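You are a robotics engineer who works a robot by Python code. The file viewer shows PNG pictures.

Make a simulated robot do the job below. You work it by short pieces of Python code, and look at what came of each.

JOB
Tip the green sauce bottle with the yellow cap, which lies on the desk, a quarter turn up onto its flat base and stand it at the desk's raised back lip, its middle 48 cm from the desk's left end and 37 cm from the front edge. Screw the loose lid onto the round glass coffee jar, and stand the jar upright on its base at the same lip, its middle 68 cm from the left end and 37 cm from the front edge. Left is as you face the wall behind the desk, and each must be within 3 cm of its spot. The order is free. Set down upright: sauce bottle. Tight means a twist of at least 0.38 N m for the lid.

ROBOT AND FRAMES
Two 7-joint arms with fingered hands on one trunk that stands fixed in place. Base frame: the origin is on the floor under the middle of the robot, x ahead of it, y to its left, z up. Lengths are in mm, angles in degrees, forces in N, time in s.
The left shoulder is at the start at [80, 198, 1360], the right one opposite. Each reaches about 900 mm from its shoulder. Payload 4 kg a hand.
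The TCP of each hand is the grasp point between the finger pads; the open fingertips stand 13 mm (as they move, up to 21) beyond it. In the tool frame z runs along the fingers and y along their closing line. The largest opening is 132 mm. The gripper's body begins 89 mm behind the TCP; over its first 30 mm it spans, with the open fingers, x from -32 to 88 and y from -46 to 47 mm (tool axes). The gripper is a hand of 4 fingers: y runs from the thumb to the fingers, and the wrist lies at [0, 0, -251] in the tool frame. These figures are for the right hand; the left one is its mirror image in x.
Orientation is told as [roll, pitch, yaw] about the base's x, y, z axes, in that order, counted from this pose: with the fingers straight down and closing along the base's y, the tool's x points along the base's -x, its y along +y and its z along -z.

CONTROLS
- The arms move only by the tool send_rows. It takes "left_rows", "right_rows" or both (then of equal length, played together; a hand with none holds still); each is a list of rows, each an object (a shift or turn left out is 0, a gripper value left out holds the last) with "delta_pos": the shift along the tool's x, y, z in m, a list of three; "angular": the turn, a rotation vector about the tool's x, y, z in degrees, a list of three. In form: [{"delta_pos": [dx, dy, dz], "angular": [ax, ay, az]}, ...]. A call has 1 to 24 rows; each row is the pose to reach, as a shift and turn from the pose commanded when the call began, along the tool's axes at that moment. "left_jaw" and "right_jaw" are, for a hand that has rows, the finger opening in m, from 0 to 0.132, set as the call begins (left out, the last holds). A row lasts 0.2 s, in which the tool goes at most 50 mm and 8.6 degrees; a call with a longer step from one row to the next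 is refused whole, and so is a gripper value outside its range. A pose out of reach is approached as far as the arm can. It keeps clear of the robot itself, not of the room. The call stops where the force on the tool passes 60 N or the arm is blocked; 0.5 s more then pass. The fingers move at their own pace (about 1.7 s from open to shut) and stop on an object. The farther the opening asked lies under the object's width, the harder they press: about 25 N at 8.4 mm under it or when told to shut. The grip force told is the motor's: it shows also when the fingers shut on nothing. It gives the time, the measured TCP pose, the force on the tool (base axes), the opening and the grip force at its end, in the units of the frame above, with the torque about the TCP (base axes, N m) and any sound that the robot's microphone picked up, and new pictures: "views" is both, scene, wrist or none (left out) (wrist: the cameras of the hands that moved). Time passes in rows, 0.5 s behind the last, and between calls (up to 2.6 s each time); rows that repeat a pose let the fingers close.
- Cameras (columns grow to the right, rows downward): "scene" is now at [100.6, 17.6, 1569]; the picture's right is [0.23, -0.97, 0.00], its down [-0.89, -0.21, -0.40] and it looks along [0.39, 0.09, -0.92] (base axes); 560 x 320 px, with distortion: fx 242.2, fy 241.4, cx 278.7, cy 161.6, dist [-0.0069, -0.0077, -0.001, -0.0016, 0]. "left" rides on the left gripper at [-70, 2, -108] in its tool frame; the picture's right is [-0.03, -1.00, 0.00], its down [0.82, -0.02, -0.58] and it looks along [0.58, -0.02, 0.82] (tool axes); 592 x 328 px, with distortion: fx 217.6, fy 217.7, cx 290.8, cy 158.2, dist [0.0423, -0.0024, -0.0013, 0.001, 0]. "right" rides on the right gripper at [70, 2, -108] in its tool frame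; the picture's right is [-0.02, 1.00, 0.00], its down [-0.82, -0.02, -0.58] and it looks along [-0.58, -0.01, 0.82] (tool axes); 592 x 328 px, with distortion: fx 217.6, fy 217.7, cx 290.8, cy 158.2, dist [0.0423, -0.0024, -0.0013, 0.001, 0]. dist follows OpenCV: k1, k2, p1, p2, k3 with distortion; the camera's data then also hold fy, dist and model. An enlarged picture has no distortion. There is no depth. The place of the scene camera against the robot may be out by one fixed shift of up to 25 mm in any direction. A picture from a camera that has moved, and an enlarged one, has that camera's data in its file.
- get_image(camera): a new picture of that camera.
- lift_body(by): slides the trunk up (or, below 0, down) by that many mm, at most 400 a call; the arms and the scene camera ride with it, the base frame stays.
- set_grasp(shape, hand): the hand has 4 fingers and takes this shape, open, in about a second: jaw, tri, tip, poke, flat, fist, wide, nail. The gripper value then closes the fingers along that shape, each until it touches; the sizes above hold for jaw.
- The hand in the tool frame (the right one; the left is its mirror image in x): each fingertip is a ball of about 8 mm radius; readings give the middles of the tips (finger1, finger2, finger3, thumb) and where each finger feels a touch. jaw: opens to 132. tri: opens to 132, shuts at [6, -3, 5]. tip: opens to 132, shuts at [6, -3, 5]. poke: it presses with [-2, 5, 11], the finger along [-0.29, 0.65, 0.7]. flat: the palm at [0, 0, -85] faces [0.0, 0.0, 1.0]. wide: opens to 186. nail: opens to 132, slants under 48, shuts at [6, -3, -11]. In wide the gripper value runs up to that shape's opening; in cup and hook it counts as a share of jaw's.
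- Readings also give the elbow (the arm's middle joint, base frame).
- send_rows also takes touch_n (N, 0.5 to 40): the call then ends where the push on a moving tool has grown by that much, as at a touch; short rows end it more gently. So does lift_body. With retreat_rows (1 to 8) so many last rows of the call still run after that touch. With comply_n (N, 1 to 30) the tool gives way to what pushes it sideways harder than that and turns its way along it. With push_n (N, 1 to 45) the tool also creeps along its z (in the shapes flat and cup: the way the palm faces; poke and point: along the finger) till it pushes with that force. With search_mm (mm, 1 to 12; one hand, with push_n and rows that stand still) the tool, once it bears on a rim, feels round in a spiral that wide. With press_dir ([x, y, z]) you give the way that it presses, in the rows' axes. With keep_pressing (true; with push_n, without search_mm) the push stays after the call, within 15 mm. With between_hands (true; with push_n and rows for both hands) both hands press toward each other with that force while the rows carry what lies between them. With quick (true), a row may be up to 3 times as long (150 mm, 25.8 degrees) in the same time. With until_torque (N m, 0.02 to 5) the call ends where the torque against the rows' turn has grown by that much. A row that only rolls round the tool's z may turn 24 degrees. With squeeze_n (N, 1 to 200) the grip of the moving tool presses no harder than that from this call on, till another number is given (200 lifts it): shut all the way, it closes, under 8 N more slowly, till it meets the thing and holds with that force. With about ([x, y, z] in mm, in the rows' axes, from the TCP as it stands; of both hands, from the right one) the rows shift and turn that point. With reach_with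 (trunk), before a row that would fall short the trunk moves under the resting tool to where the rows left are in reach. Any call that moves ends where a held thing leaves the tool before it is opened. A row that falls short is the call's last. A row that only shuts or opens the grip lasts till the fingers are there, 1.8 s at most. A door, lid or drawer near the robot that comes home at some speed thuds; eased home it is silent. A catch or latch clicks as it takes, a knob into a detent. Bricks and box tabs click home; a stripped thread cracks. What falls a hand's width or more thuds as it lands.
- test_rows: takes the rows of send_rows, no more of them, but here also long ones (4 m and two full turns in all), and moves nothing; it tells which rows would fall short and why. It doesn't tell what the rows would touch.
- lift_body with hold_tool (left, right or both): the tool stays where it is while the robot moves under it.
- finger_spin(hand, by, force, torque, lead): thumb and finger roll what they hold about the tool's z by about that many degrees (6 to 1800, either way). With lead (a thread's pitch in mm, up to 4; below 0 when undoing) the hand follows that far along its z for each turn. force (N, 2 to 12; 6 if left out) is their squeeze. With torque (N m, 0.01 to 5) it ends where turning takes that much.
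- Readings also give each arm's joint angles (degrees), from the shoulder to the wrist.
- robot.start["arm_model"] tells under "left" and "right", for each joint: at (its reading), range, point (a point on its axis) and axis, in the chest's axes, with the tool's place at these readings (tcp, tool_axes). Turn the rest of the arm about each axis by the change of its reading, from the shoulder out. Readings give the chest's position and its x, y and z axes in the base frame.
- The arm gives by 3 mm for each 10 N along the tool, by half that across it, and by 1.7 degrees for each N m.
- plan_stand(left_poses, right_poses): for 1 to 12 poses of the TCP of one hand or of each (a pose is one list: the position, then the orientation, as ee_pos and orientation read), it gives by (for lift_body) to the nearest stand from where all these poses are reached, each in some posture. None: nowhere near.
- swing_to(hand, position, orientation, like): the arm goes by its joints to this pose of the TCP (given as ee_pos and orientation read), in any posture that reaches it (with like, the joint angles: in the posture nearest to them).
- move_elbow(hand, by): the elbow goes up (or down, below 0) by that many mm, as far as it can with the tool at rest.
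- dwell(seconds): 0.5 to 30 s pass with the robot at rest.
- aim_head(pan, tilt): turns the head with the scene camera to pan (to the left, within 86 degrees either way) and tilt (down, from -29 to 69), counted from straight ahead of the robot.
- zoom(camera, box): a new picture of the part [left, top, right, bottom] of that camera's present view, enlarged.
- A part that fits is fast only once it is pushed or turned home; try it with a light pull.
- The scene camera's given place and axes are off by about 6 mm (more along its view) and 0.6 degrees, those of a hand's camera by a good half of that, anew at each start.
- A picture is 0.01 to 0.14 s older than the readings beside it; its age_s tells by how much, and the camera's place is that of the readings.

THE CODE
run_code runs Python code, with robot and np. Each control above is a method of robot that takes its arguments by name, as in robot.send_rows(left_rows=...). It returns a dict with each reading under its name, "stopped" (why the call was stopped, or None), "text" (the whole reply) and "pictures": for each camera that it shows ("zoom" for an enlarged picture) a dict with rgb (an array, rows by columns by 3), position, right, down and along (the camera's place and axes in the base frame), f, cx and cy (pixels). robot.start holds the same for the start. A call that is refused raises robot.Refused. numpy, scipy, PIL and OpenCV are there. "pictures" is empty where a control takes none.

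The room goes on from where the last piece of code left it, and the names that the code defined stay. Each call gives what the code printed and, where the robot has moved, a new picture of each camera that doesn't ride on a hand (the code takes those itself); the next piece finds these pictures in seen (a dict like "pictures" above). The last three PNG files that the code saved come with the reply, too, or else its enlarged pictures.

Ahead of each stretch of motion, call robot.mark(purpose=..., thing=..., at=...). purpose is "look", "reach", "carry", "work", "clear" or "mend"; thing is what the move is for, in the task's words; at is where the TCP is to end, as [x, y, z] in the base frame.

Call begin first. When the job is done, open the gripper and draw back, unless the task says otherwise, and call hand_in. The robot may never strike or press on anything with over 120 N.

Request:
begin()

```text
The code runs in /workdir/runs/start0.
time_s: 0.0
left_ee_pos: [333.9, 505.4, 1010.1]
left_orientation: [-0.1, 0.1, 0.0]
left_ft_force: [-0.2, 0.0, 0.3]
left_wrist_torque: [-0.04, 0.01, 0.02]
left_opening: 131.9
left_gripper_force: 0.1
left_shape: jaw
left_fingertips: [[-17.3, 73.8, 5.5], [17.2, 73.7, 4.6], [18.2, -73.6, 5.2], [-17.9, -74.0, 5.0]]
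left_joint angles: [50.5, -18.8, 79.7, 57.2, 105.8, 163.9, 145.3]
left_elbow: [148.8, 280.7, 1152.3]
right_ee_pos: [308.6, -75.5, 1011.0]
right_orientation: [0.0, -0.1, 0.1]
right_ft_force: [0.1, 0.9, -0.1]
right_wrist_torque: [-0.02, -0.01, 0.02]
right_opening: 131.8
right_gripper_force: 0.1
right_shape: jaw
right_fingertips: [[18.6, 73.8, 4.5], [-18.4, 73.2, 4.7], [-17.7, -74.1, 5.1], [17.5, -74.1, 4.2]]
right_joint angles: [-27.8, -60.3, 91.1, 87.3, 105.8, 163.9, 43.6]
right_elbow: [58.2, -208.9, 1148.9]
trunk travel left (down, up): [-769.0, 71.0]
chest position: [1.1, 1.5, 1360.3]
chest axes: [[1.0, 0.0004, -0.0009], [-0.0004, 1.0, -0.0008], [0.0009, 0.0008, 1.0]]
head pan, tilt: [13.2, 66.5]
at 0 s; pictures: scene
```

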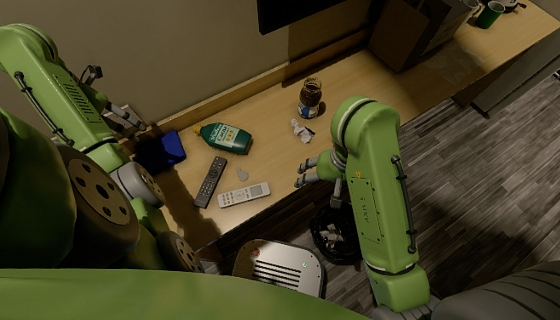

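```python
import json
print({k:(v if k not in('pictures','arm_model','text') else '...') for k,v in robot.start.items()})
print(robot.start['arm_model'])
p=robot.start['pictures']['scene']
print({k:v for k,v in p.items() if k!='rgb'})
from PIL import Image
def save(p,name,s=1):
    im=Image.fromarray(np.asarray(p['rgb']).astype(np.uint8))
    if s!=1: im=im.resize((im.width*s,im.height*s),Image.LANCZOS)
    im.save(name)
save(p,'s0.png',3)
L=robot.get_image(camera='left'); R=robot.get_image(camera='right')
print(L.keys(), L['text'])
save(L['pictures']['left'],'l0.png',2); save(R['pictures']['right'],'r0.png',2)
```

```text
{'stopped': None, 'text': '...', 'time_s': 0.0, 'left_ee_pos': [333.9, 505.4, 1010.1], 'left_orientation': [-0.1, 0.1, 0.0], 'left_ft_force': [-0.2, 0.0, 0.3], 'left_wrist_torque': [-0.04, 0.01, 0.02], 'left_opening': 131.9, 'left_gripper_force': 0.1, 'left_shape': 'jaw', 'left_fingertips': [[-17.3, 73.8, 5.5], [17.2, 73.7, 4.6], [18.2, -73.6, 5.2], [-17.9, -74.0, 5.0]], 'left_joint angles': [50.5, -18.8, 79.7, 57.2, 105.8, 163.9, 145.3], 'left_elbow': [148.8, 280.7, 1152.3], 'right_ee_pos': [308.6, -75.5, 1011.0], 'right_orientation': [0.0, -0.1, 0.1], 'right_ft_force': [0.1, 0.9, -0.1], 'right_wrist_torque': [-0.02, -0.01, 0.02], 'right_opening': 131.8, 'right_gripper_force': 0.1, 'right_shape': 'jaw', 'right_fingertips': [[18.6, 73.8, 4.5], [-18.4, 73.2, 4.7], [-17.7, -74.1, 5.1], [17.5, -74.1, 4.2]], 'right_joint angles': [-27.8, -60.3, 91.1, 87.3, 105.8, 163.9, 43.6], 'right_elbow': [58.2, -208.9, 1148.9], 'trunk travel left (down, up)': [-769.0, 71.0], 'chest position': [1.1, 1.5, 1360.3], 'chest axes': [[1.0, 0.0004, -0.0009], [-0.0004, 1.0, -0.0008], [0.0009, 0.0008, 1.0]], 'head pan, tilt': [13.2, 66.5], 'pictures': '...', 'arm_model': '...'}
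{'left': {'at': [50.53, -18.77, 79.66, 57.16, 105.82, 163.86, 145.29], 'range': [[-107.0, 107.0], [-66.0, 124.0], [-26.0, 95.0], [2.0, 147.0], [-164.0, 164.0], [-164.0, 164.0], [-172.0, 172.0]], 'point': [[78.7, 196.3, 100.4], [78.7, 196.4, 0.4], [44.5, 154.8, -158.7], [149.0, 281.7, -208.7], [214.5, 361.2, -194.5], [330.8, 502.5, -96.7], [330.9, 502.6, -166.7]], 'axis': [[-0.0009, -0.0008, 1.0], [0.772, -0.6356, 0.0002], [0.772, -0.6356, 0.0002], [0.772, -0.6356, 0.0002], [-0.5606, -0.681, -0.4712], [-0.7123, -0.4935, 0.4991], [-0.0009, -0.0009, 1.0]], 'slides': [False, False, False, False, False, False, False], 'tcp': [331.1, 502.8, -348.1], 'tool_axes': [[-1.0, 0.0001, -0.0009], [0.0001, 1.0, 0.0009], [0.0009, 0.0009, -1.0]]}, 'right': {'at': [-27.83, -60.26, 91.06, 87.26, 105.84, 163.87, 43.65], 'range': [[-107.0, 107.0], [-66.0, 124.0], [-26.0, 95.0], [2.0, 147.0], [-164.0, 164.0], [-164.0, 164.0], [-172.0, 172.0]], 'point': [[78.7, -198.7, 100.1], [78.7, -198.6, 0.0], [-50.1, -266.7, -83.4], [53.4, -211.9, -209.1], [144.6, -163.8, -194.8], [306.4, -78.4, -97.0], [306.5, -78.3, -167.0]], 'axis': [[0.0009, 0.0008, -1.0], [0.4668, -0.8843, -0.0003], [0.4668, -0.8843, -0.0003], [0.4668, -0.8843, -0.0003], [0.7799, 0.4115, 0.4716], [0.6271, 0.5984, -0.4987], [0.0012, 0.0012, -1.0]], 'slides': [False, False, False, False, False, False, False], 'tcp': [306.7, -78.1, -348.3], 'tool_axes': [[-1.0, -0.0002, -0.0012], [-0.0002, 1.0, 0.0012], [0.0012, 0.0012, -1.0]]}}
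{'position': array([ 100.6,   17.6, 1569. ]), 'right': array([ 2.290e-01, -9.734e-01,  6.000e-04]), 'down': array([-0.8932, -0.2104, -0.3975]), 'along': array([ 0.387 ,  0.0905, -0.9176]), 'f': 242.2, 'cx': 278.7, 'cy': 161.6, 'fy': 241.4, 'dist': array([-0.0069, -0.0077, -0.001 , -0.0016,  0.    ]), 'model': 'radial', 'age_s': 0.124}
dict_keys(['stopped', 'text', 'taken', 'pictures']) taken
at 0 s; pictures: s0.png, l0.png, r0.png
```

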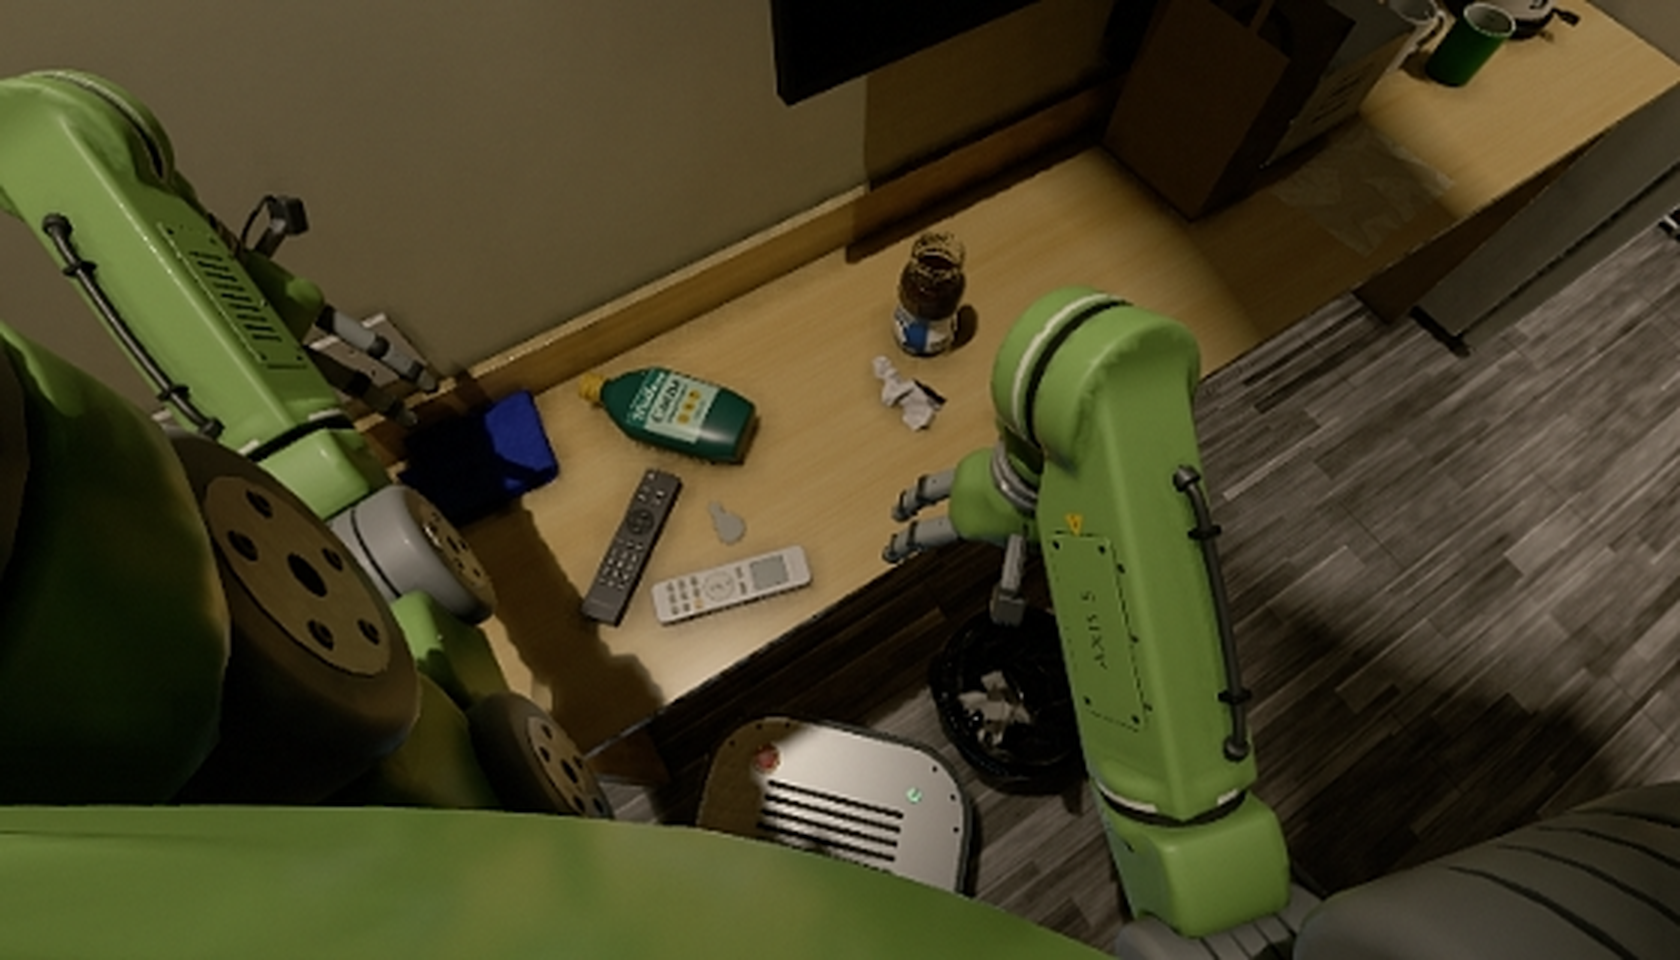

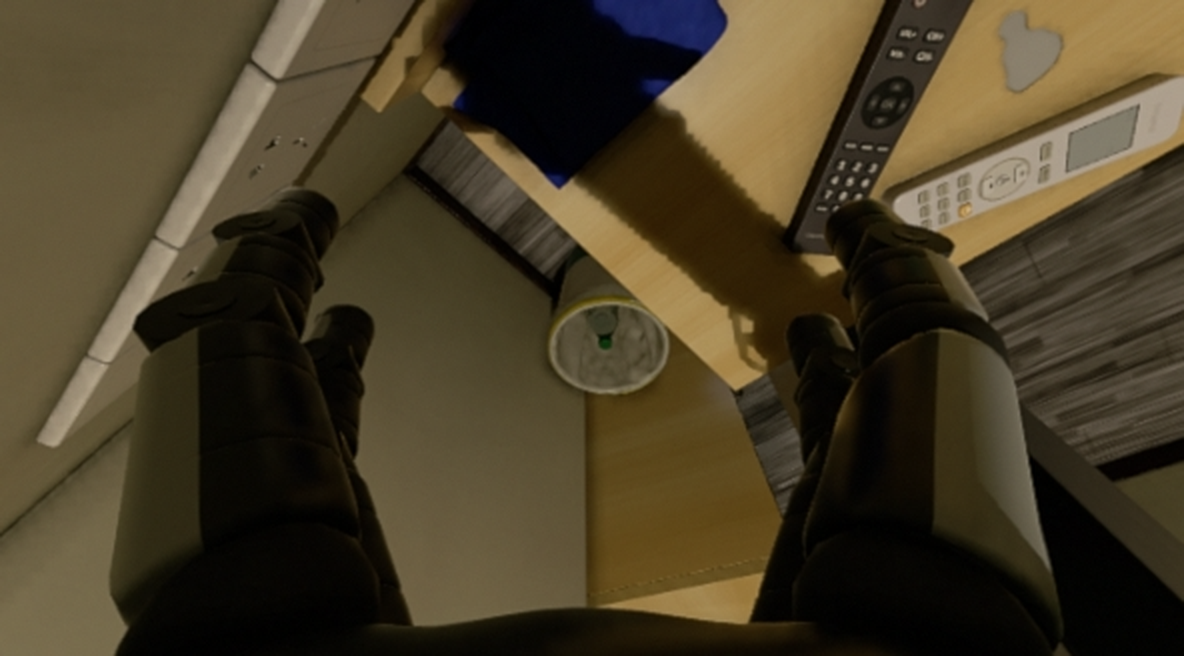

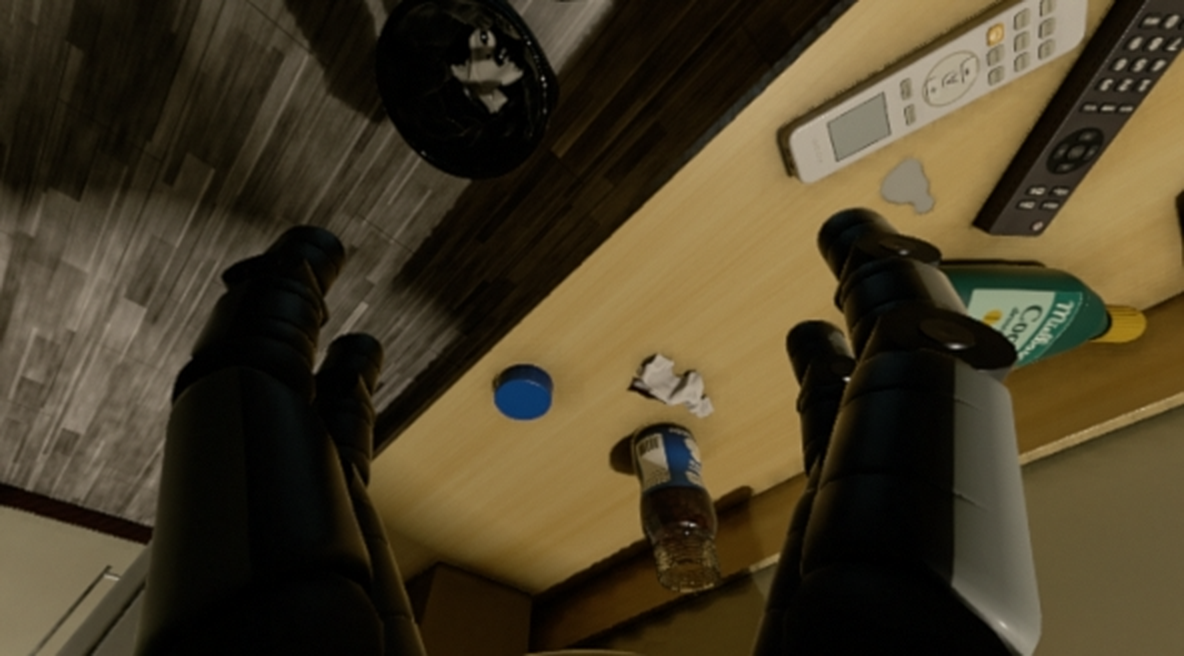

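```python
import cv2
S0=robot.start['pictures']['scene']; L0=L['pictures']['left']; R0=R['pictures']['right']
for p in (L0,R0): print({k:v for k,v in p.items() if k!='rgb'})
def ray(p,u,v):
    fy=p.get('fy',p['f'])
    K=np.array([[p['f'],0,p['cx']],[0,fy,p['cy']],[0,0,1.]])
    d=p.get('dist',None)
    if d is None: x=(u-p['cx'])/p['f']; y=(v-p['cy'])/fy
    else:
        x,y=cv2.undistortPointsIter(np.array([[[u,v]]],float),K,np.array(d,float),None,None,(3,100,1e-9))[0,0]
    r=x*np.array(p['right'])+y*np.array(p['down'])+np.array(p['along'])
    return np.array(p['position'],float), r/np.linalg.norm(r)
def onz(p,u,v,z):
    o,r=ray(p,u,v); return o+r*(z-o[2])/r[2]
def tri(*obs):
    A=np.zeros((3,3));b=np.zeros(3);rs=[]
    for p,u,v in obs:
        o,r=ray(p,u,v);M=np.eye(3)-np.outer(r,r);A+=M;b+=M@o;rs.append((o,r))
    X=np.linalg.solve(A,b)
    return X.round(1),[round(float(np.linalg.norm(np.cross(X-o,r))),1) for o,r in rs]
def proj(p,X):
    X=np.atleast_2d(np.array(X,float))-np.array(p['position'])
    c=np.stack([X@np.array(p['right']),X@np.array(p['down']),X@np.array(p['along'])],1)
    x=c[:,0]/c[:,2];y=c[:,1]/c[:,2]
    d=p.get('dist',None)
    if d is not None:
        k1,k2,p1,p2,k3=d;r2=x*x+y*y;f=1+k1*r2+k2*r2**2+k3*r2**3
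        x,y=x*f+2*p1*x*y+p2*(r2+2*x*x),y*f+p1*(r2+2*y*y)+2*p2*x*y
    return np.stack([p['cx']+p['f']*x,p['cy']+p.get('fy',p['f'])*y],1)
def zm(cam,box,name=None):
    z=robot.zoom(camera=cam,box=box); p=z['pictures']['zoom']
    if name: save(p,name)
    print(cam,box,p['rgb'].shape,{k:v for k,v in p.items() if k in('f','cx','cy','fy')})
    return p
Z1=zm('scene',[180,100,290,215],'z1.png')
Z2=zm('scene',[270,60,350,150],'z2.png')
Z3=zm('right',[230,160,390,310],'z3.png')
```

```text
{'position': array([ 401.3,  505.4, 1119.3]), 'right': array([ 2.630e-02, -9.997e-01, -3.000e-04]), 'down': array([-0.8171, -0.0217,  0.5761]), 'along': array([-0.5759, -0.0149, -0.8174]), 'f': 217.6, 'cx': 290.8, 'cy': 158.2, 'fy': 217.7, 'dist': array([ 0.0423, -0.0024, -0.0013,  0.001 ,  0.    ]), 'model': 'radial', 'age_s': 0.121}
{'position': array([ 237.5,  -76.2, 1119. ]), 'right': array([0.0256, 0.9997, 0.0015]), 'down': array([ 0.8161, -0.0218,  0.5775]), 'along': array([ 0.5773, -0.0136, -0.8164]), 'f': 217.6, 'cx': 290.8, 'cy': 158.2, 'fy': 217.7, 'dist': array([ 0.0423, -0.0024, -0.0013,  0.001 ,  0.    ]), 'model': 'radial', 'age_s': 0.138}
scene [180, 100, 290, 215] (318, 560, 3) {'f': 667.6, 'cx': 400.2, 'cy': 170.2}
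scene [270, 60, 350, 150] (318, 560, 3) {'f': 851.7, 'cx': 169.3, 'cy': 359.0}
right [230, 160, 390, 310] (328, 592, 3) {'f': 484.8, 'cx': 254.1, 'cy': -4.1}
at 0 s; pictures: z1.png, z2.png, z3.png
```

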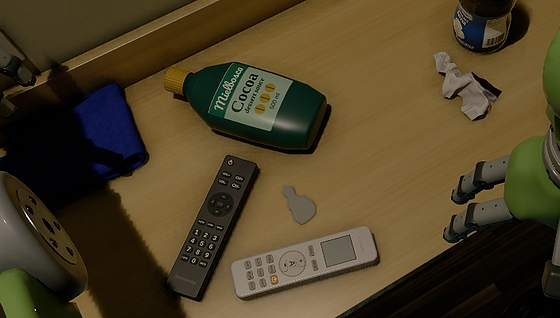

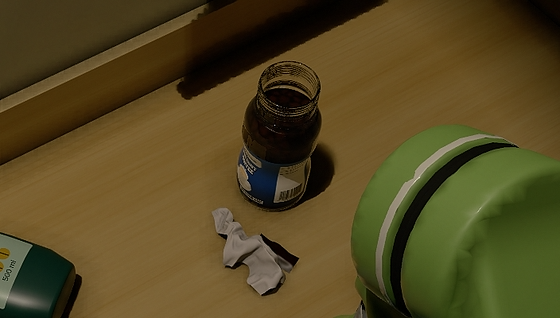

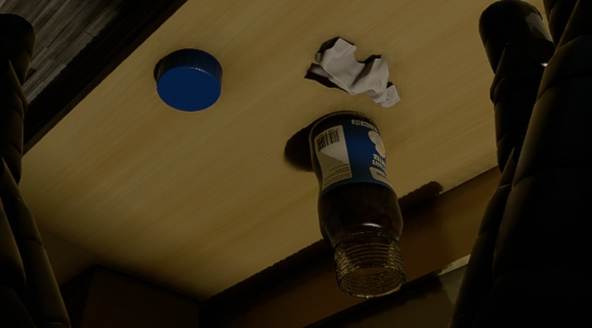

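```python
def q(U,V,s): return ((U+.5)/s-.5,(V+.5)/s-.5)
print('sticker',tri((S0,*q(728,522,3)),(L0,*q(1030,50,2)),(R0,*q(908,184,2))))
print('sticker LR',tri((L0,*q(1030,50,2)),(R0,*q(908,184,2))))
print('button',tri((S0,*q(698,604,3)),(L0,*q(965,210,2)),(R0,*q(995,34,2))))
print('button LR',tri((L0,*q(965,210,2)),(R0,*q(995,34,2))))
def zs(cam,box,name,s=2,gain=1.6):
    z=robot.zoom(camera=cam,box=box); p=z['pictures']['zoom']
    a=np.asarray(p['rgb']).astype(float)/255
    a=(np.clip(a,0,1)**(1/gain)*255).astype(np.uint8)
    im=Image.fromarray(a); im=im.resize((im.width*s,im.height*s),Image.LANCZOS); im.save(name)
    return p
ZL1=zs('left',[170,0,400,210],'z1.png')
ZL2=zs('left',[380,0,592,140],'z2.png')
ZR1=zs('right',[380,0,592,140],'z3.png')
```

```text
sticker (array([372.2, 202.4, 752.5]), [12.5, 8.0, 8.8])
sticker LR (array([373.6, 193.2, 749.7]), [3.5, 3.5])
button (array([266.1, 201.3, 772.3]), [13.9, 8.5, 8.4])
button LR (array([267.9, 191.4, 770.6]), [1.7, 1.7])
at 0 s; pictures: z1.png, z2.png, z3.png
```

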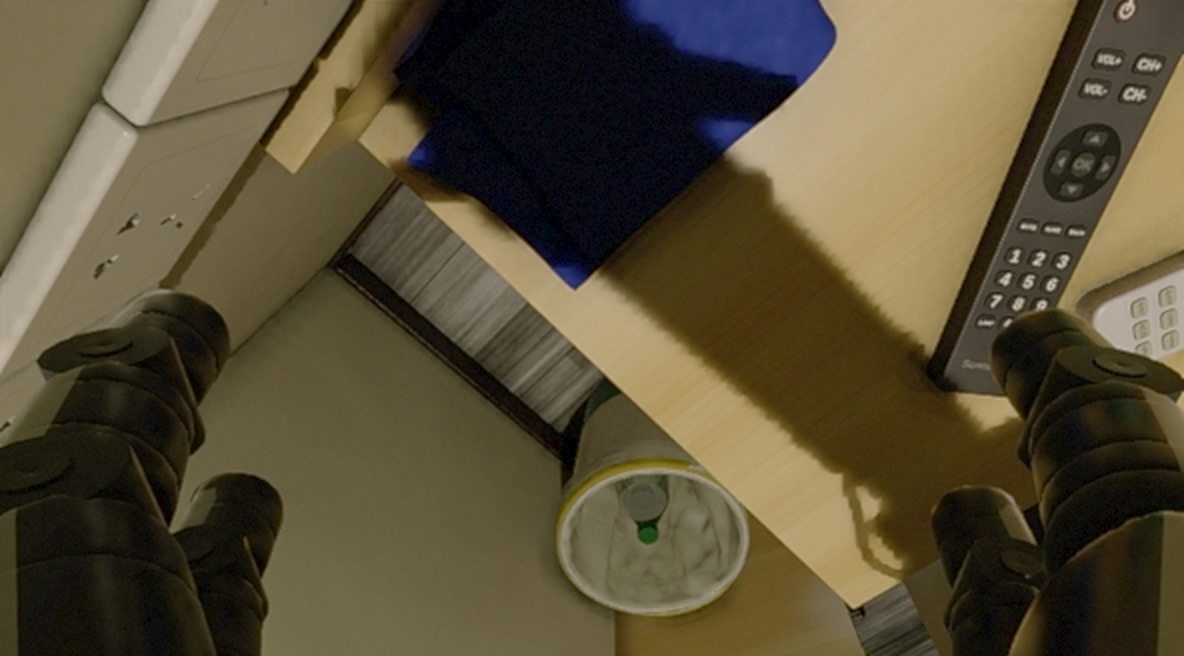

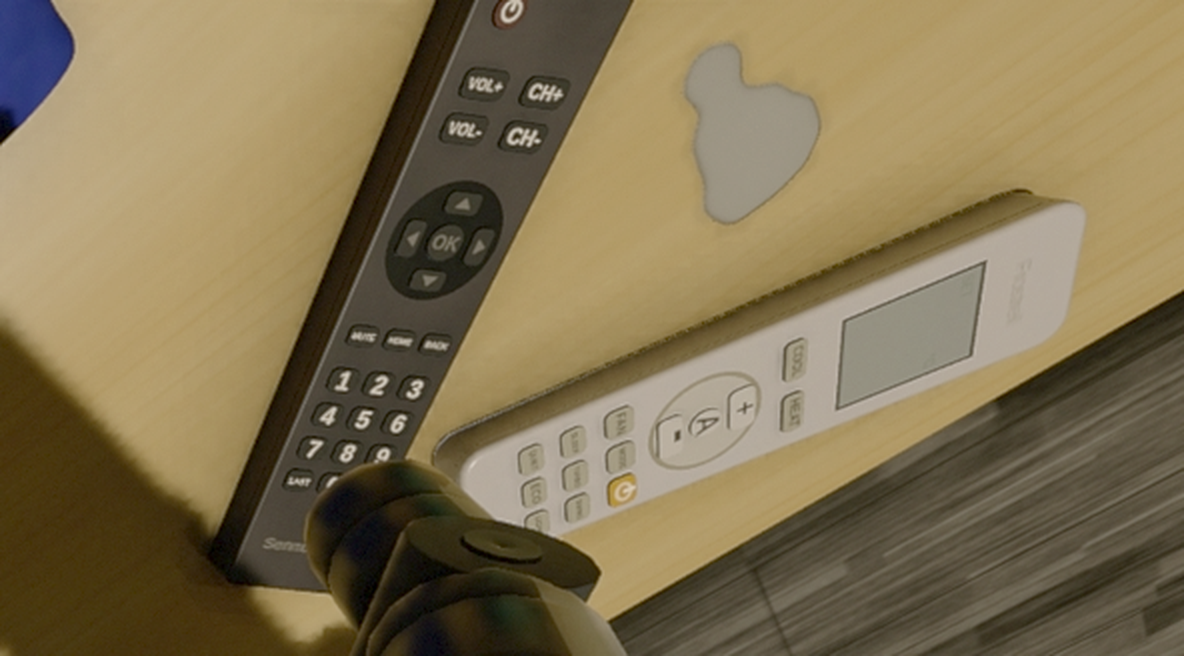

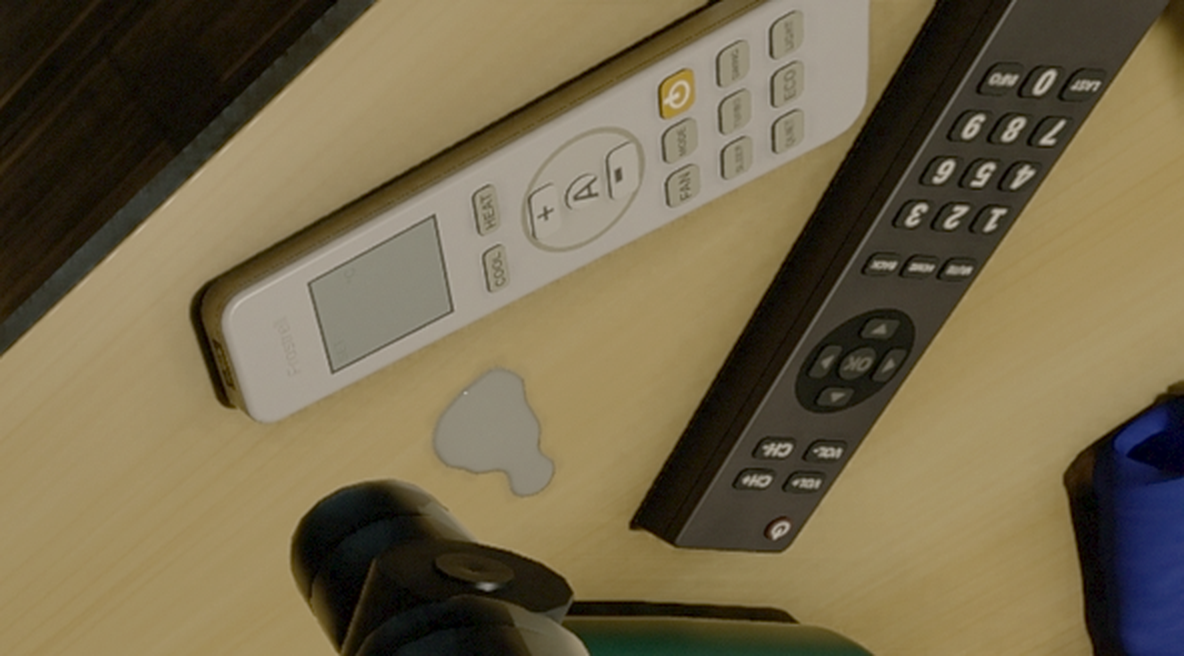

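```python
pts={'btn':((622,490),(676,93)),'pwr':((511,11),(779,528)),'ok':((445,242),(857,363)),'5':((363,419),(982,174)),
'scrA':((986,261),(332,373)),'scrB':((973,356),(308,283)),'scrC':((837,409),(436,215)),'scrD':((842,319),(454,311)),
'notch':((744,84),(507,472)),'tipstain':((727,224),(497,368))}
P3={}
for k,(a,b) in pts.items():
    r=tri((ZL2,*q(*a,2)),(ZR1,*q(*b,2))); P3[k]=r[0]; print(k,r)
ZS1=zs('scene',[190,150,280,215],'z1.png')
ZS2=zs('scene',[105,100,220,260],'z2.png')
ZS3=zs('scene',[185,110,265,165],'z3.png')
```

```text
btn (array([268. , 191.4, 771.1]), [1.6, 1.6])
pwr (array([403.2, 293.7, 772. ]), [1.4, 1.4])
ok (array([345.4, 287.2, 771.8]), [1.5, 1.5])
5 (array([290.7, 291.6, 771.6]), [1.4, 1.4])
scrA (array([344.4, 117.7, 771. ]), [1.5, 1.5])
scrB (array([316.2, 101.5, 771.2]), [1.5, 1.5])
scrC (array([298. , 134.5, 771.2]), [1.6, 1.6])
scrD (array([326.1, 150.7, 770.6]), [1.6, 1.6])
notch (array([387.6, 203.5, 751.7]), [1.3, 1.3])
tipstain (array([350. , 185.7, 750.7]), [1.1, 1.1])
at 0 s; pictures: z1.png, z2.png, z3.png
```

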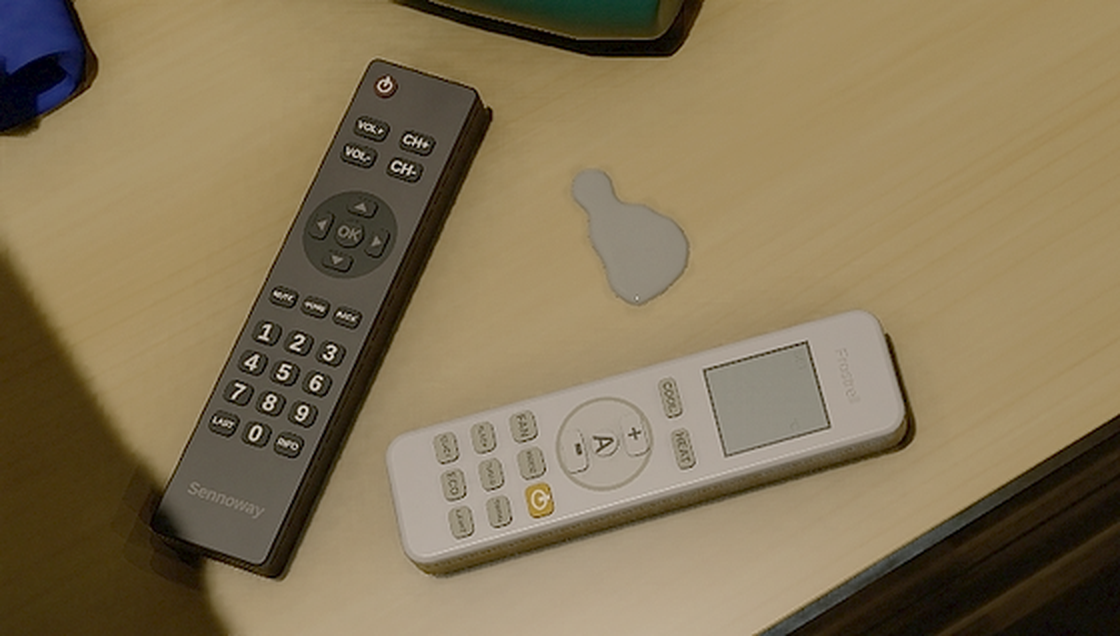

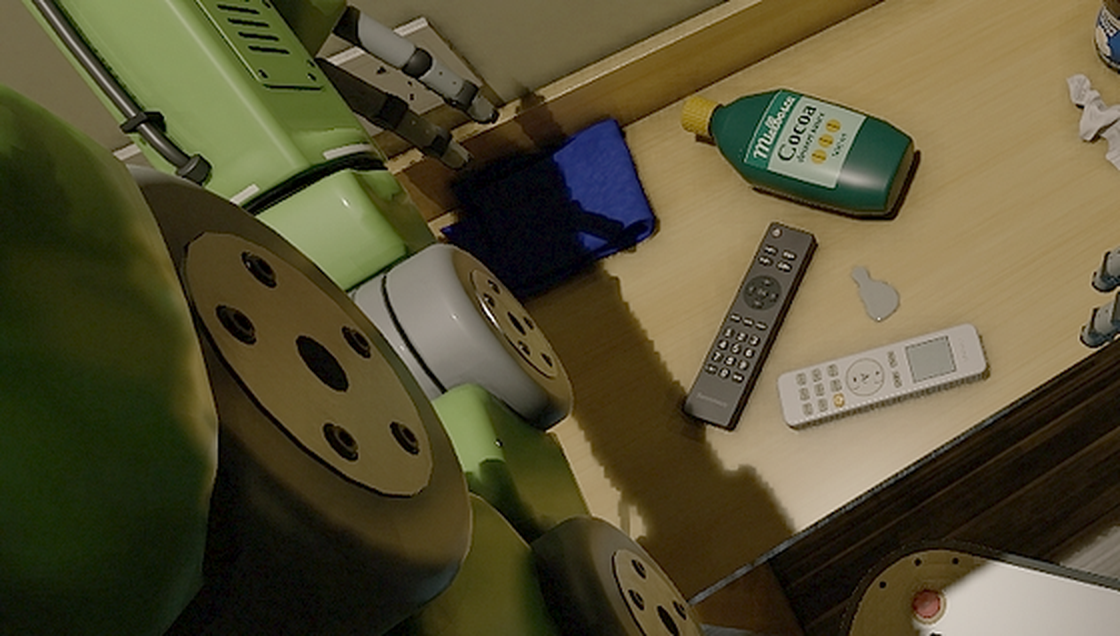

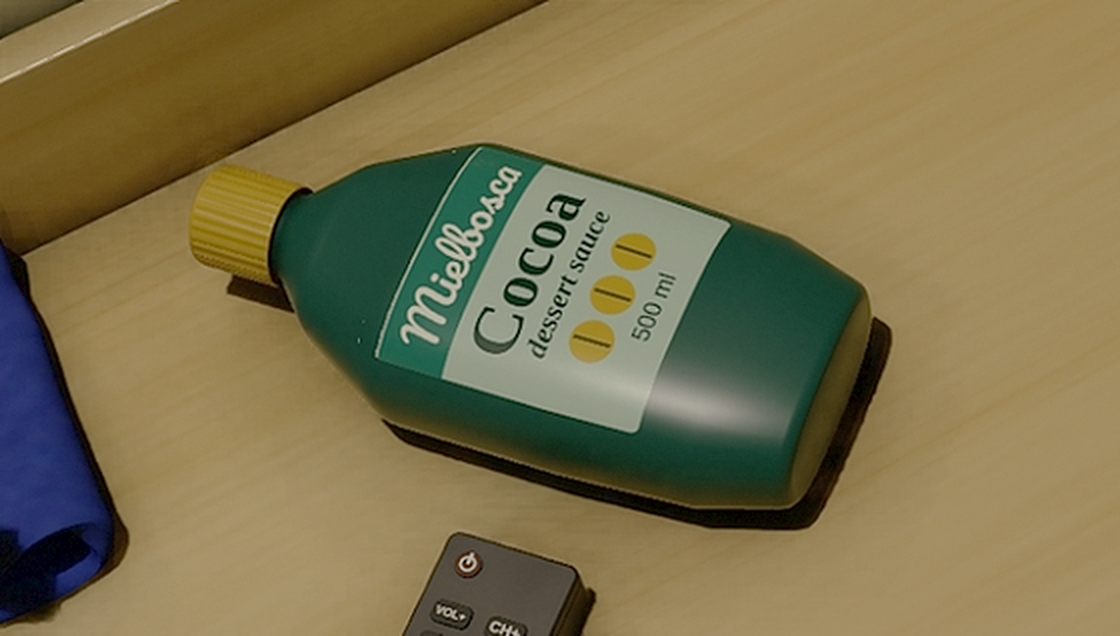

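```python
sp={'btn':(540,499),'pwr':(385,85),'ok':(349,233),'5':(284,372),'scrA':(807,342),'scrB':(831,428),'scrC':(724,455),'scrD':(703,368),'notch':(618,201),'tipstain':(638,304)}
A=np.zeros((3,3));b=np.zeros(3)
for k,uv in sp.items():
    o,r=ray(ZS1,*q(*uv,2));M=np.eye(3)-np.outer(r,r);A+=M;b+=M@(P3[k]-o)
    print(k,(onz(ZS1,*q(*uv,2),P3[k][2])-P3[k]).round(1))
print(np.linalg.solve(A,b))
ZR2=zs('right',[230,165,300,225],'z1.png')
ZR3=zs('right',[295,200,380,305],'z2.png')
ZS4=zs('scene',[285,70,335,125],'z3.png')
```

```text
btn [-6.7 21.2  0. ]
pwr [-6.3 21.5  0. ]
ok [-6.8 21.6  0. ]
5 [-6.7 22.1  0. ]
scrA [-7.5 20.1  0. ]
scrB [-7.7 20.1  0. ]
scrC [-7.3 20.7  0. ]
scrD [-6.7 20.4  0. ]
notch [-8.1 19.7  0. ]
tipstain [-7.2 19.   0. ]
[  8.52227369 -19.34562401  -5.15411312]
at 0 s; pictures: z1.png, z2.png, z3.png
```

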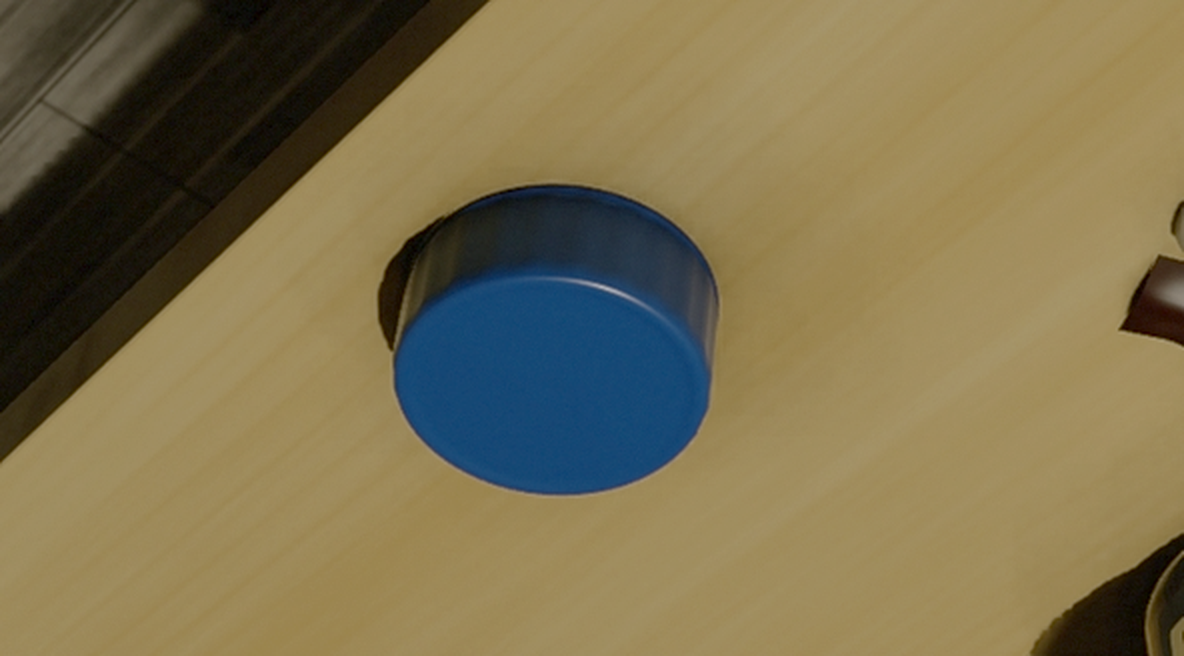

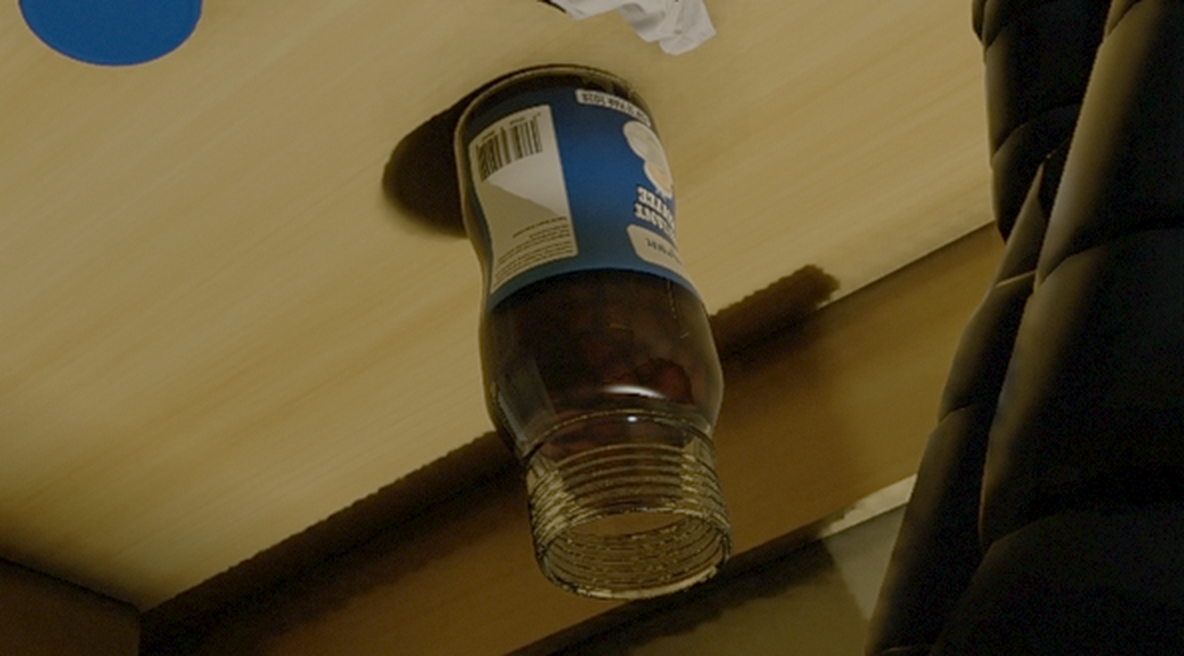

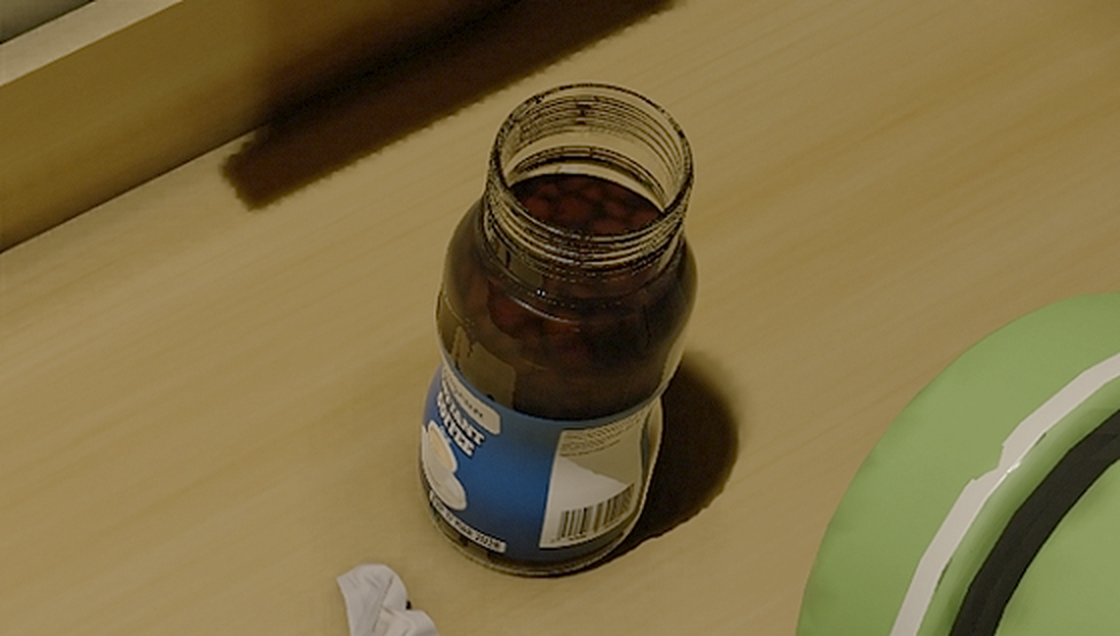

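```python
OFF=np.array([8.5,-19.3,-5.1])
def fx(p):
    p=dict(p); p['position']=np.array(p['position'])+OFF; return p
S0c,ZS1c,ZS2c,ZS3c,ZS4c=[fx(p) for p in (S0,ZS1,ZS2,ZS3,ZS4)]
ZD=750.5
print('left cam: back-left', onz(ZL1,*q(360,141,2),ZD), 'front-left',onz(ZL1,*q(853,609,2),ZD),'mid',onz(ZL1,*q(606,377,2),ZD))
print('front edge L', onz(ZL2,*q(610,621,2),ZD),onz(ZL2,*q(1183,293,2),ZD))
print('front edge R', onz(ZR1,*q(375,1,2),ZD),onz(ZR1,*q(1,354,2),ZD),onz(ZR2,*q(489,1,2),ZD),onz(ZR2,*q(1,461,2),ZD))
print('front edge S', onz(ZS2c,*q(690,596,2),ZD),onz(ZS1c,*q(755,635,2),ZD),onz(ZS1c,*q(1119,413,2),ZD),onz(S0c,*q(1400,267,3),ZD),onz(S0c,*q(1660,103,3),ZD))
print('lip foot S',onz(ZS3c,*q(25,254,2),ZD),onz(ZS3c,*q(548,1,2),ZD),onz(ZS4c,*q(1,252,2),ZD),onz(ZS4c,*q(250,131,2),ZD))
print('lip foot R',onz(ZR3,*q(995,222,2),ZD),onz(ZR3,*q(840,298,2),ZD))
print('jar mouth',tri((ZR3,*q(632,550,2)),(ZS4c,*q(592,162,2))))
print('jar label corners',tri((ZR3,*q(549,105,2)),(ZS4c,*q(540,547,2))),tri((ZR3,*q(577,254,2)),(ZS4c,*q(561,431,2))))
print('lid',[onz(ZR2,*q(552,383,2),z) for z in (770,775,780)])
```

```text
left cam: back-left [344.33625635 624.47402782 750.5       ] front-left [ 40.54524726 317.02674469 750.5       ] mid [223.45104353 503.69387204 750.5       ]
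front edge L [207.29989408 148.93093701 750.5       ] [334.50240278  21.61763742 750.5       ]
front edge R [243.00016375 109.53473148 750.5       ] [339.71763284  13.65114557 750.5       ] [ 513.98467988 -157.26994209  750.5       ] [ 639.8878182  -281.93641381  750.5       ]
front edge S [ 92.76137505 265.1168908  750.5       ] [244.43855442 111.05985965 750.5       ] [349.90878874   5.95268531 750.5       ] [ 966.10455801 -623.70610677  750.5       ] [ 1440.42623887 -1095.82079333   750.5       ]
lip foot S [485.55575933 483.70366021 750.5       ] [622.79983511 345.33383985 750.5       ] [747.06111148 221.81369747 750.5       ] [822.45840127 146.14833683 750.5       ]
lip foot R [763.89850471 213.01412555 750.5       ] [818.86896482 157.16438231 750.5       ]
jar mouth (array([689.2,  15.3, 916. ]), [0.2, 0.2])
jar label corners (array([648.1,   7.3, 778.3]), [0.4, 0.4]) (array([650.3,   7.9, 839.4]), [0.5, 0.5])
lid [array([ 598.36891079, -151.71895266,  770.        ]), array([ 593.19886909, -150.63701924,  775.        ]), array([ 588.02882738, -149.55508582,  780.        ])]
at 0 s; pictures: none, as the robot has not moved
```

```python
s2=2**.5
U0=-197.3;V0=252.0
def todesk(X): X=np.array(X,float); return np.stack([(X[...,0]-X[...,1])/s2-U0,(X[...,0]+X[...,1])/s2-V0,X[...,2]-ZD],-1)
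def fromdesk(u,v,h=0): u+=U0;v+=V0; return np.array([(u+v)/s2,(v-u)/s2,ZD+h])
def onv(p,u,v,V):
    o,r=ray(p,u,v); n=np.array([1,1,0])/s2; return o+r*((V+V0)-o@n)/(r@n)
print(fromdesk(480,370),fromdesk(680,370))
ZR4=zs('right',[460,110,592,240],'z1.png')
ZS5=zs('scene',[240,0,400,95],'z2.png',gain=2.6)
ZR5=zs('right',[200,230,420,328],'z3.png',gain=2.6)
for V in (360,380,400,420,450): print(V,todesk(onv(S0c,*q(790,105,3),V)).round(),todesk(onv(S0c,*q(1040,1,3),V)).round())
print('lip top front edge',todesk(onv(ZS4c,*q(1,84,2),433)),todesk(onv(ZS4c,*q(180,1,2),433)))
```

```text
[639.71950494 239.92133086 750.5       ] [781.14086118  98.49997462 750.5       ]
360 [556. 360. 328.] [856. 360. 325.]
380 [566. 380. 310.] [878. 380. 307.]
400 [577. 400. 292.] [900. 400. 289.]
420 [587. 420. 274.] [921. 420. 271.]
450 [603. 450. 246.] [954. 450. 244.]
lip top front edge [574.74026697 433.          81.6510067 ] [645.57927753 433.          80.86873184]
at 0 s; pictures: z1.png, z2.png, z3.png
```

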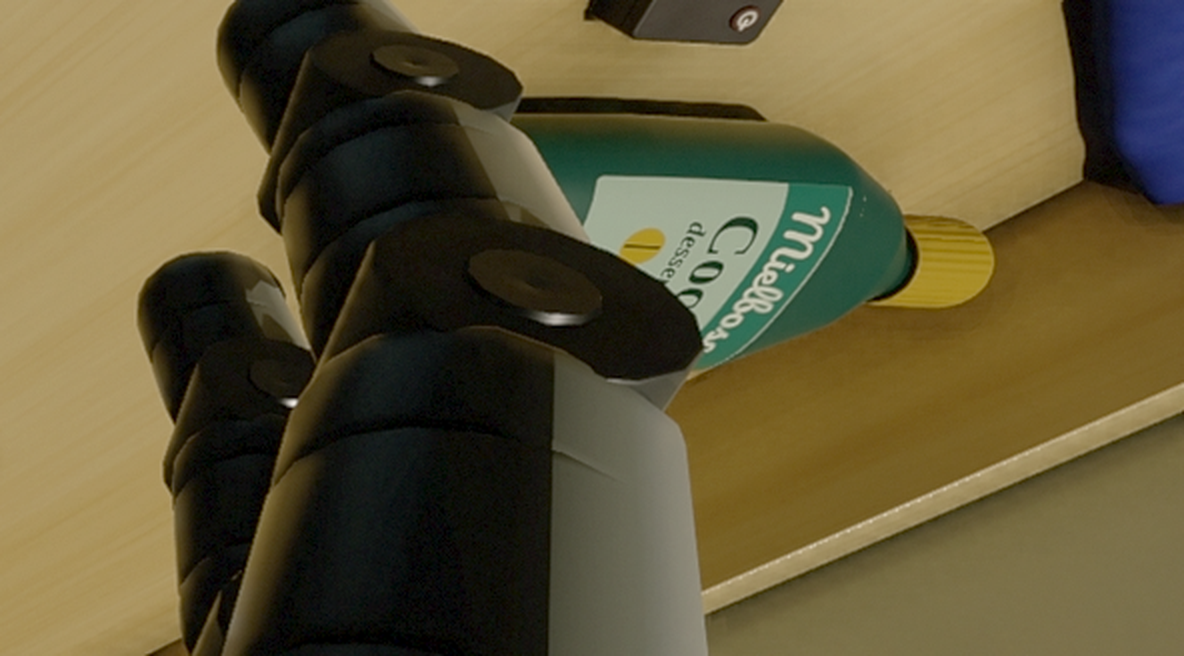

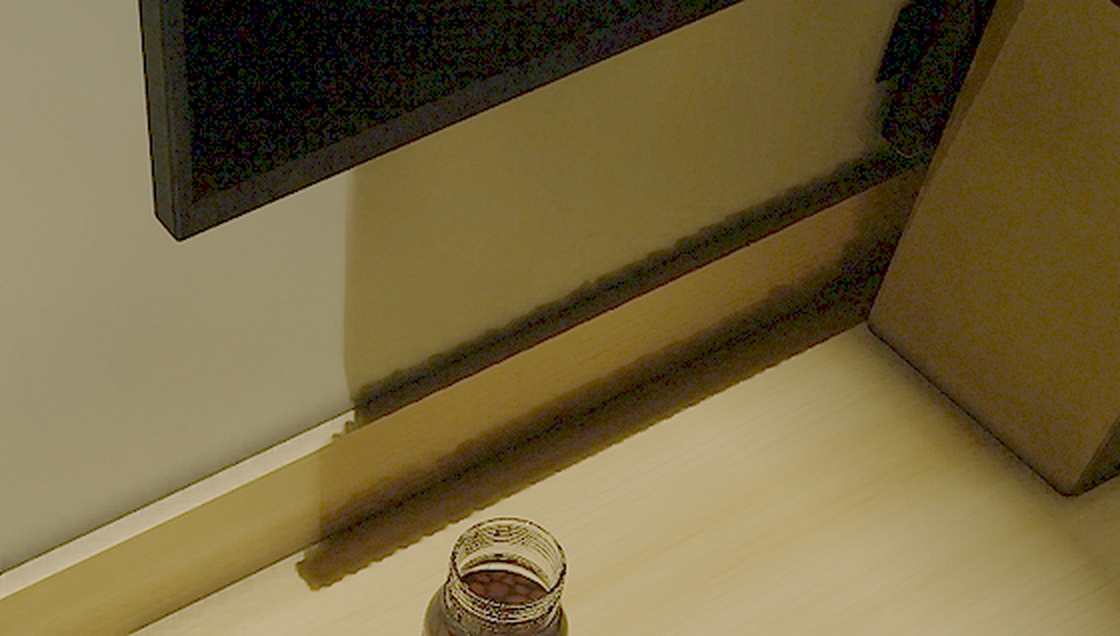

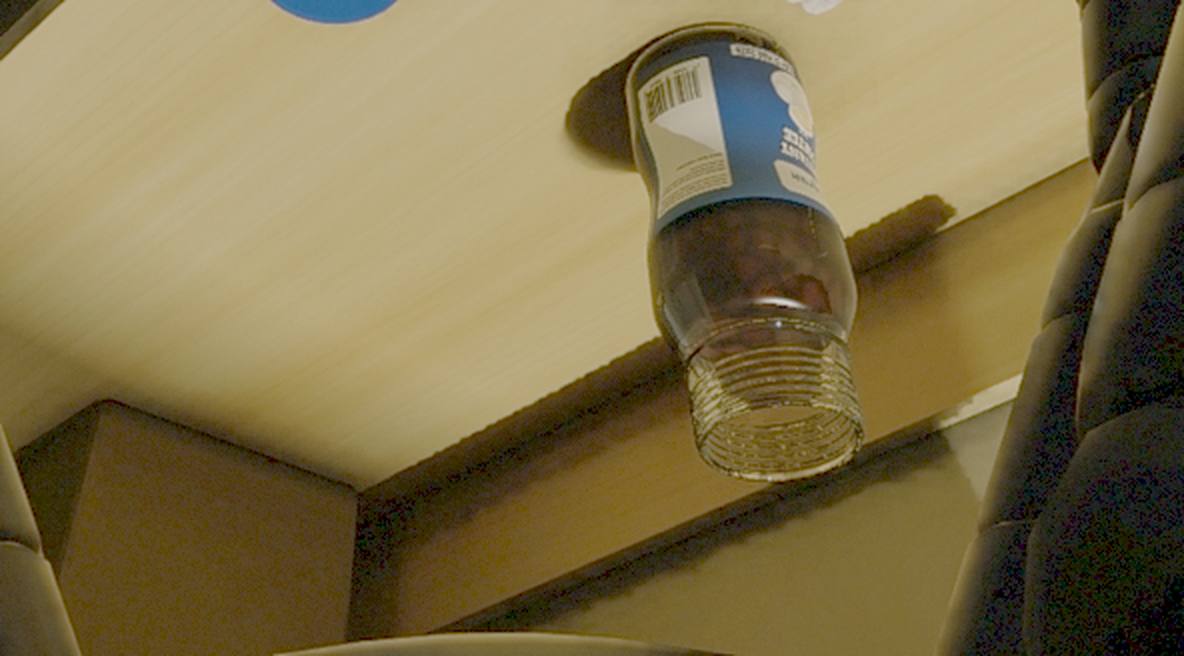

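```python
for n,a,b in (('lab bl',(637,432),(598,177)),('lab tl',(376,357),(852,186)),('bean',(591,341),(643,246)),('cap',(250,222),(938,262)),('lab mid',(442,378),(787,183))):
    print(n,tri((ZS3c,*q(*a,2)),(ZR4,*q(*b,2))))
for z in (775,780):
  print(z)
  for n,a in (('far shoulder',(485,143)),('far low',(783,235)),('far base',(866,292)),('near base',(790,508)),('near low',(690,505)),('near shoulder',(385,418)),('cap far tip',(228,163)),('cap near tip',(200,260)),('cap far neck',(312,191)),('cap near neck',(276,283))):
    print(n,onz(ZS3c,*q(*a,2),z).round(1))
print('mid bean',[onz(ZS3c,*q(612,294,2),z).round(1) for z in (800,805,810)])
from scipy.optimize import least_squares
def fitcirc(obs,x0,fixz=None):
    def f(x):
        z=x[2] if fixz is None else fixz
        return np.array([np.linalg.norm(onz(p,*uv,z)[:2]-x[:2])-x[3] for p,uv in obs])
    r=least_squares(f,x0); return r.x.round(1),np.abs(r.fun).max().round(2)
lb=[(ZR2,q(*a,2)) for a in [(450,217),(500,193),(555,184),(620,193),(680,228),(712,270)]]
print('lid bottom',fitcirc(lb,[595,-150,ZD,30],ZD))
lt=[(ZR2,q(*a,2)) for a in [(394,375),(410,425),(470,476),(560,495),(650,475),(700,425),(711,390)]]
for z in (772,775,778,781): print('lid top',z,fitcirc(lt,[595,-150,z,30],z))
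jm=[(ZS4c,q(*a,2)) for a in [(590,84),(530,100),(497,140),(497,180),(535,222),(595,239),(660,222),(692,165),(672,115)]]+[(ZR3,q(*a,2)) for a in [(540,560),(565,588),(620,600),(690,588),(728,558),(722,522),(640,501),(570,515)]]
print('mouth',fitcirc(jm,[689,15,916,28]))
jb=[(ZR3,q(*a,2)) for a in [(460,117),(490,85),(550,65),(600,69),(630,85)]]+[(ZS4c,q(*a,2)) for a in [(425,510),(460,555),(530,577),(590,566),(630,535)]]
print('base',fitcirc(jb,[689,15,ZD,35],ZD+4))
```

```text
lab bl (array([447.1, 248.4, 797.9]), [0.7, 0.7])
lab tl (array([452.7, 334.8, 798.7]), [1.0, 1.0])
bean (array([470.5, 269.3, 805.5]), [0.7, 0.7])
cap (array([491.5, 393.4, 792.6]), [1.9, 1.9])
lab mid (array([450.8, 312.6, 798.4]), [0.8, 0.8])
775
far shoulder [548.7 337.3 775. ]
far low [537.6 231.3 775. ]
far base [523.3 199.1 775. ]
near base [443.6 201.2 775. ]
near low [437.4 231.9 775. ]
near shoulder [444.4 334.9 775. ]
cap far tip [521.9 417.3 775. ]
cap near tip [485.1 412.9 775. ]
cap far neck [518.1 386.6 775. ]
cap near neck [482.7 385.9 775. ]
780
far shoulder [545.9 335.2 780. ]
far low [534.9 229.8 780. ]
far base [520.7 197.9 780. ]
near base [441.4 199.9 780. ]
near low [435.3 230.4 780. ]
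near shoulder [442.3 332.8 780. ]
cap far tip [519.3 414.7 780. ]
cap near tip [482.8 410.3 780. ]
cap far neck [515.5 384.1 780. ]
cap near neck [480.4 383.4 780. ]
mid bean [array([491.3, 269.9, 800. ]), array([488.8, 268.1, 805. ]), array([486.3, 266.4, 810. ])]
lid bottom (array([ 593.1, -150.1,  750.5,   32. ]), np.float64(0.28))
lid top 772 (array([ 597.9, -151.5,  772.1,   32.4]), np.float64(0.43))
lid top 775 (array([ 594.8, -150.9,  775. ,   32.1]), np.float64(0.42))
lid top 778 (array([ 591.6, -150.2, 1769.3,   31.8]), np.float64(0.42))
lid top 781 (array([ 588.5, -149.6,  781. ,   31.5]), np.float64(0.42))
mouth (array([688.6,  15.3, 917.1,  29.8]), np.float64(2.34))
base (array([691.2,  15.6, 758.4,  39.1]), np.float64(1.85))
at 0 s; pictures: none, as the robot has not moved
```

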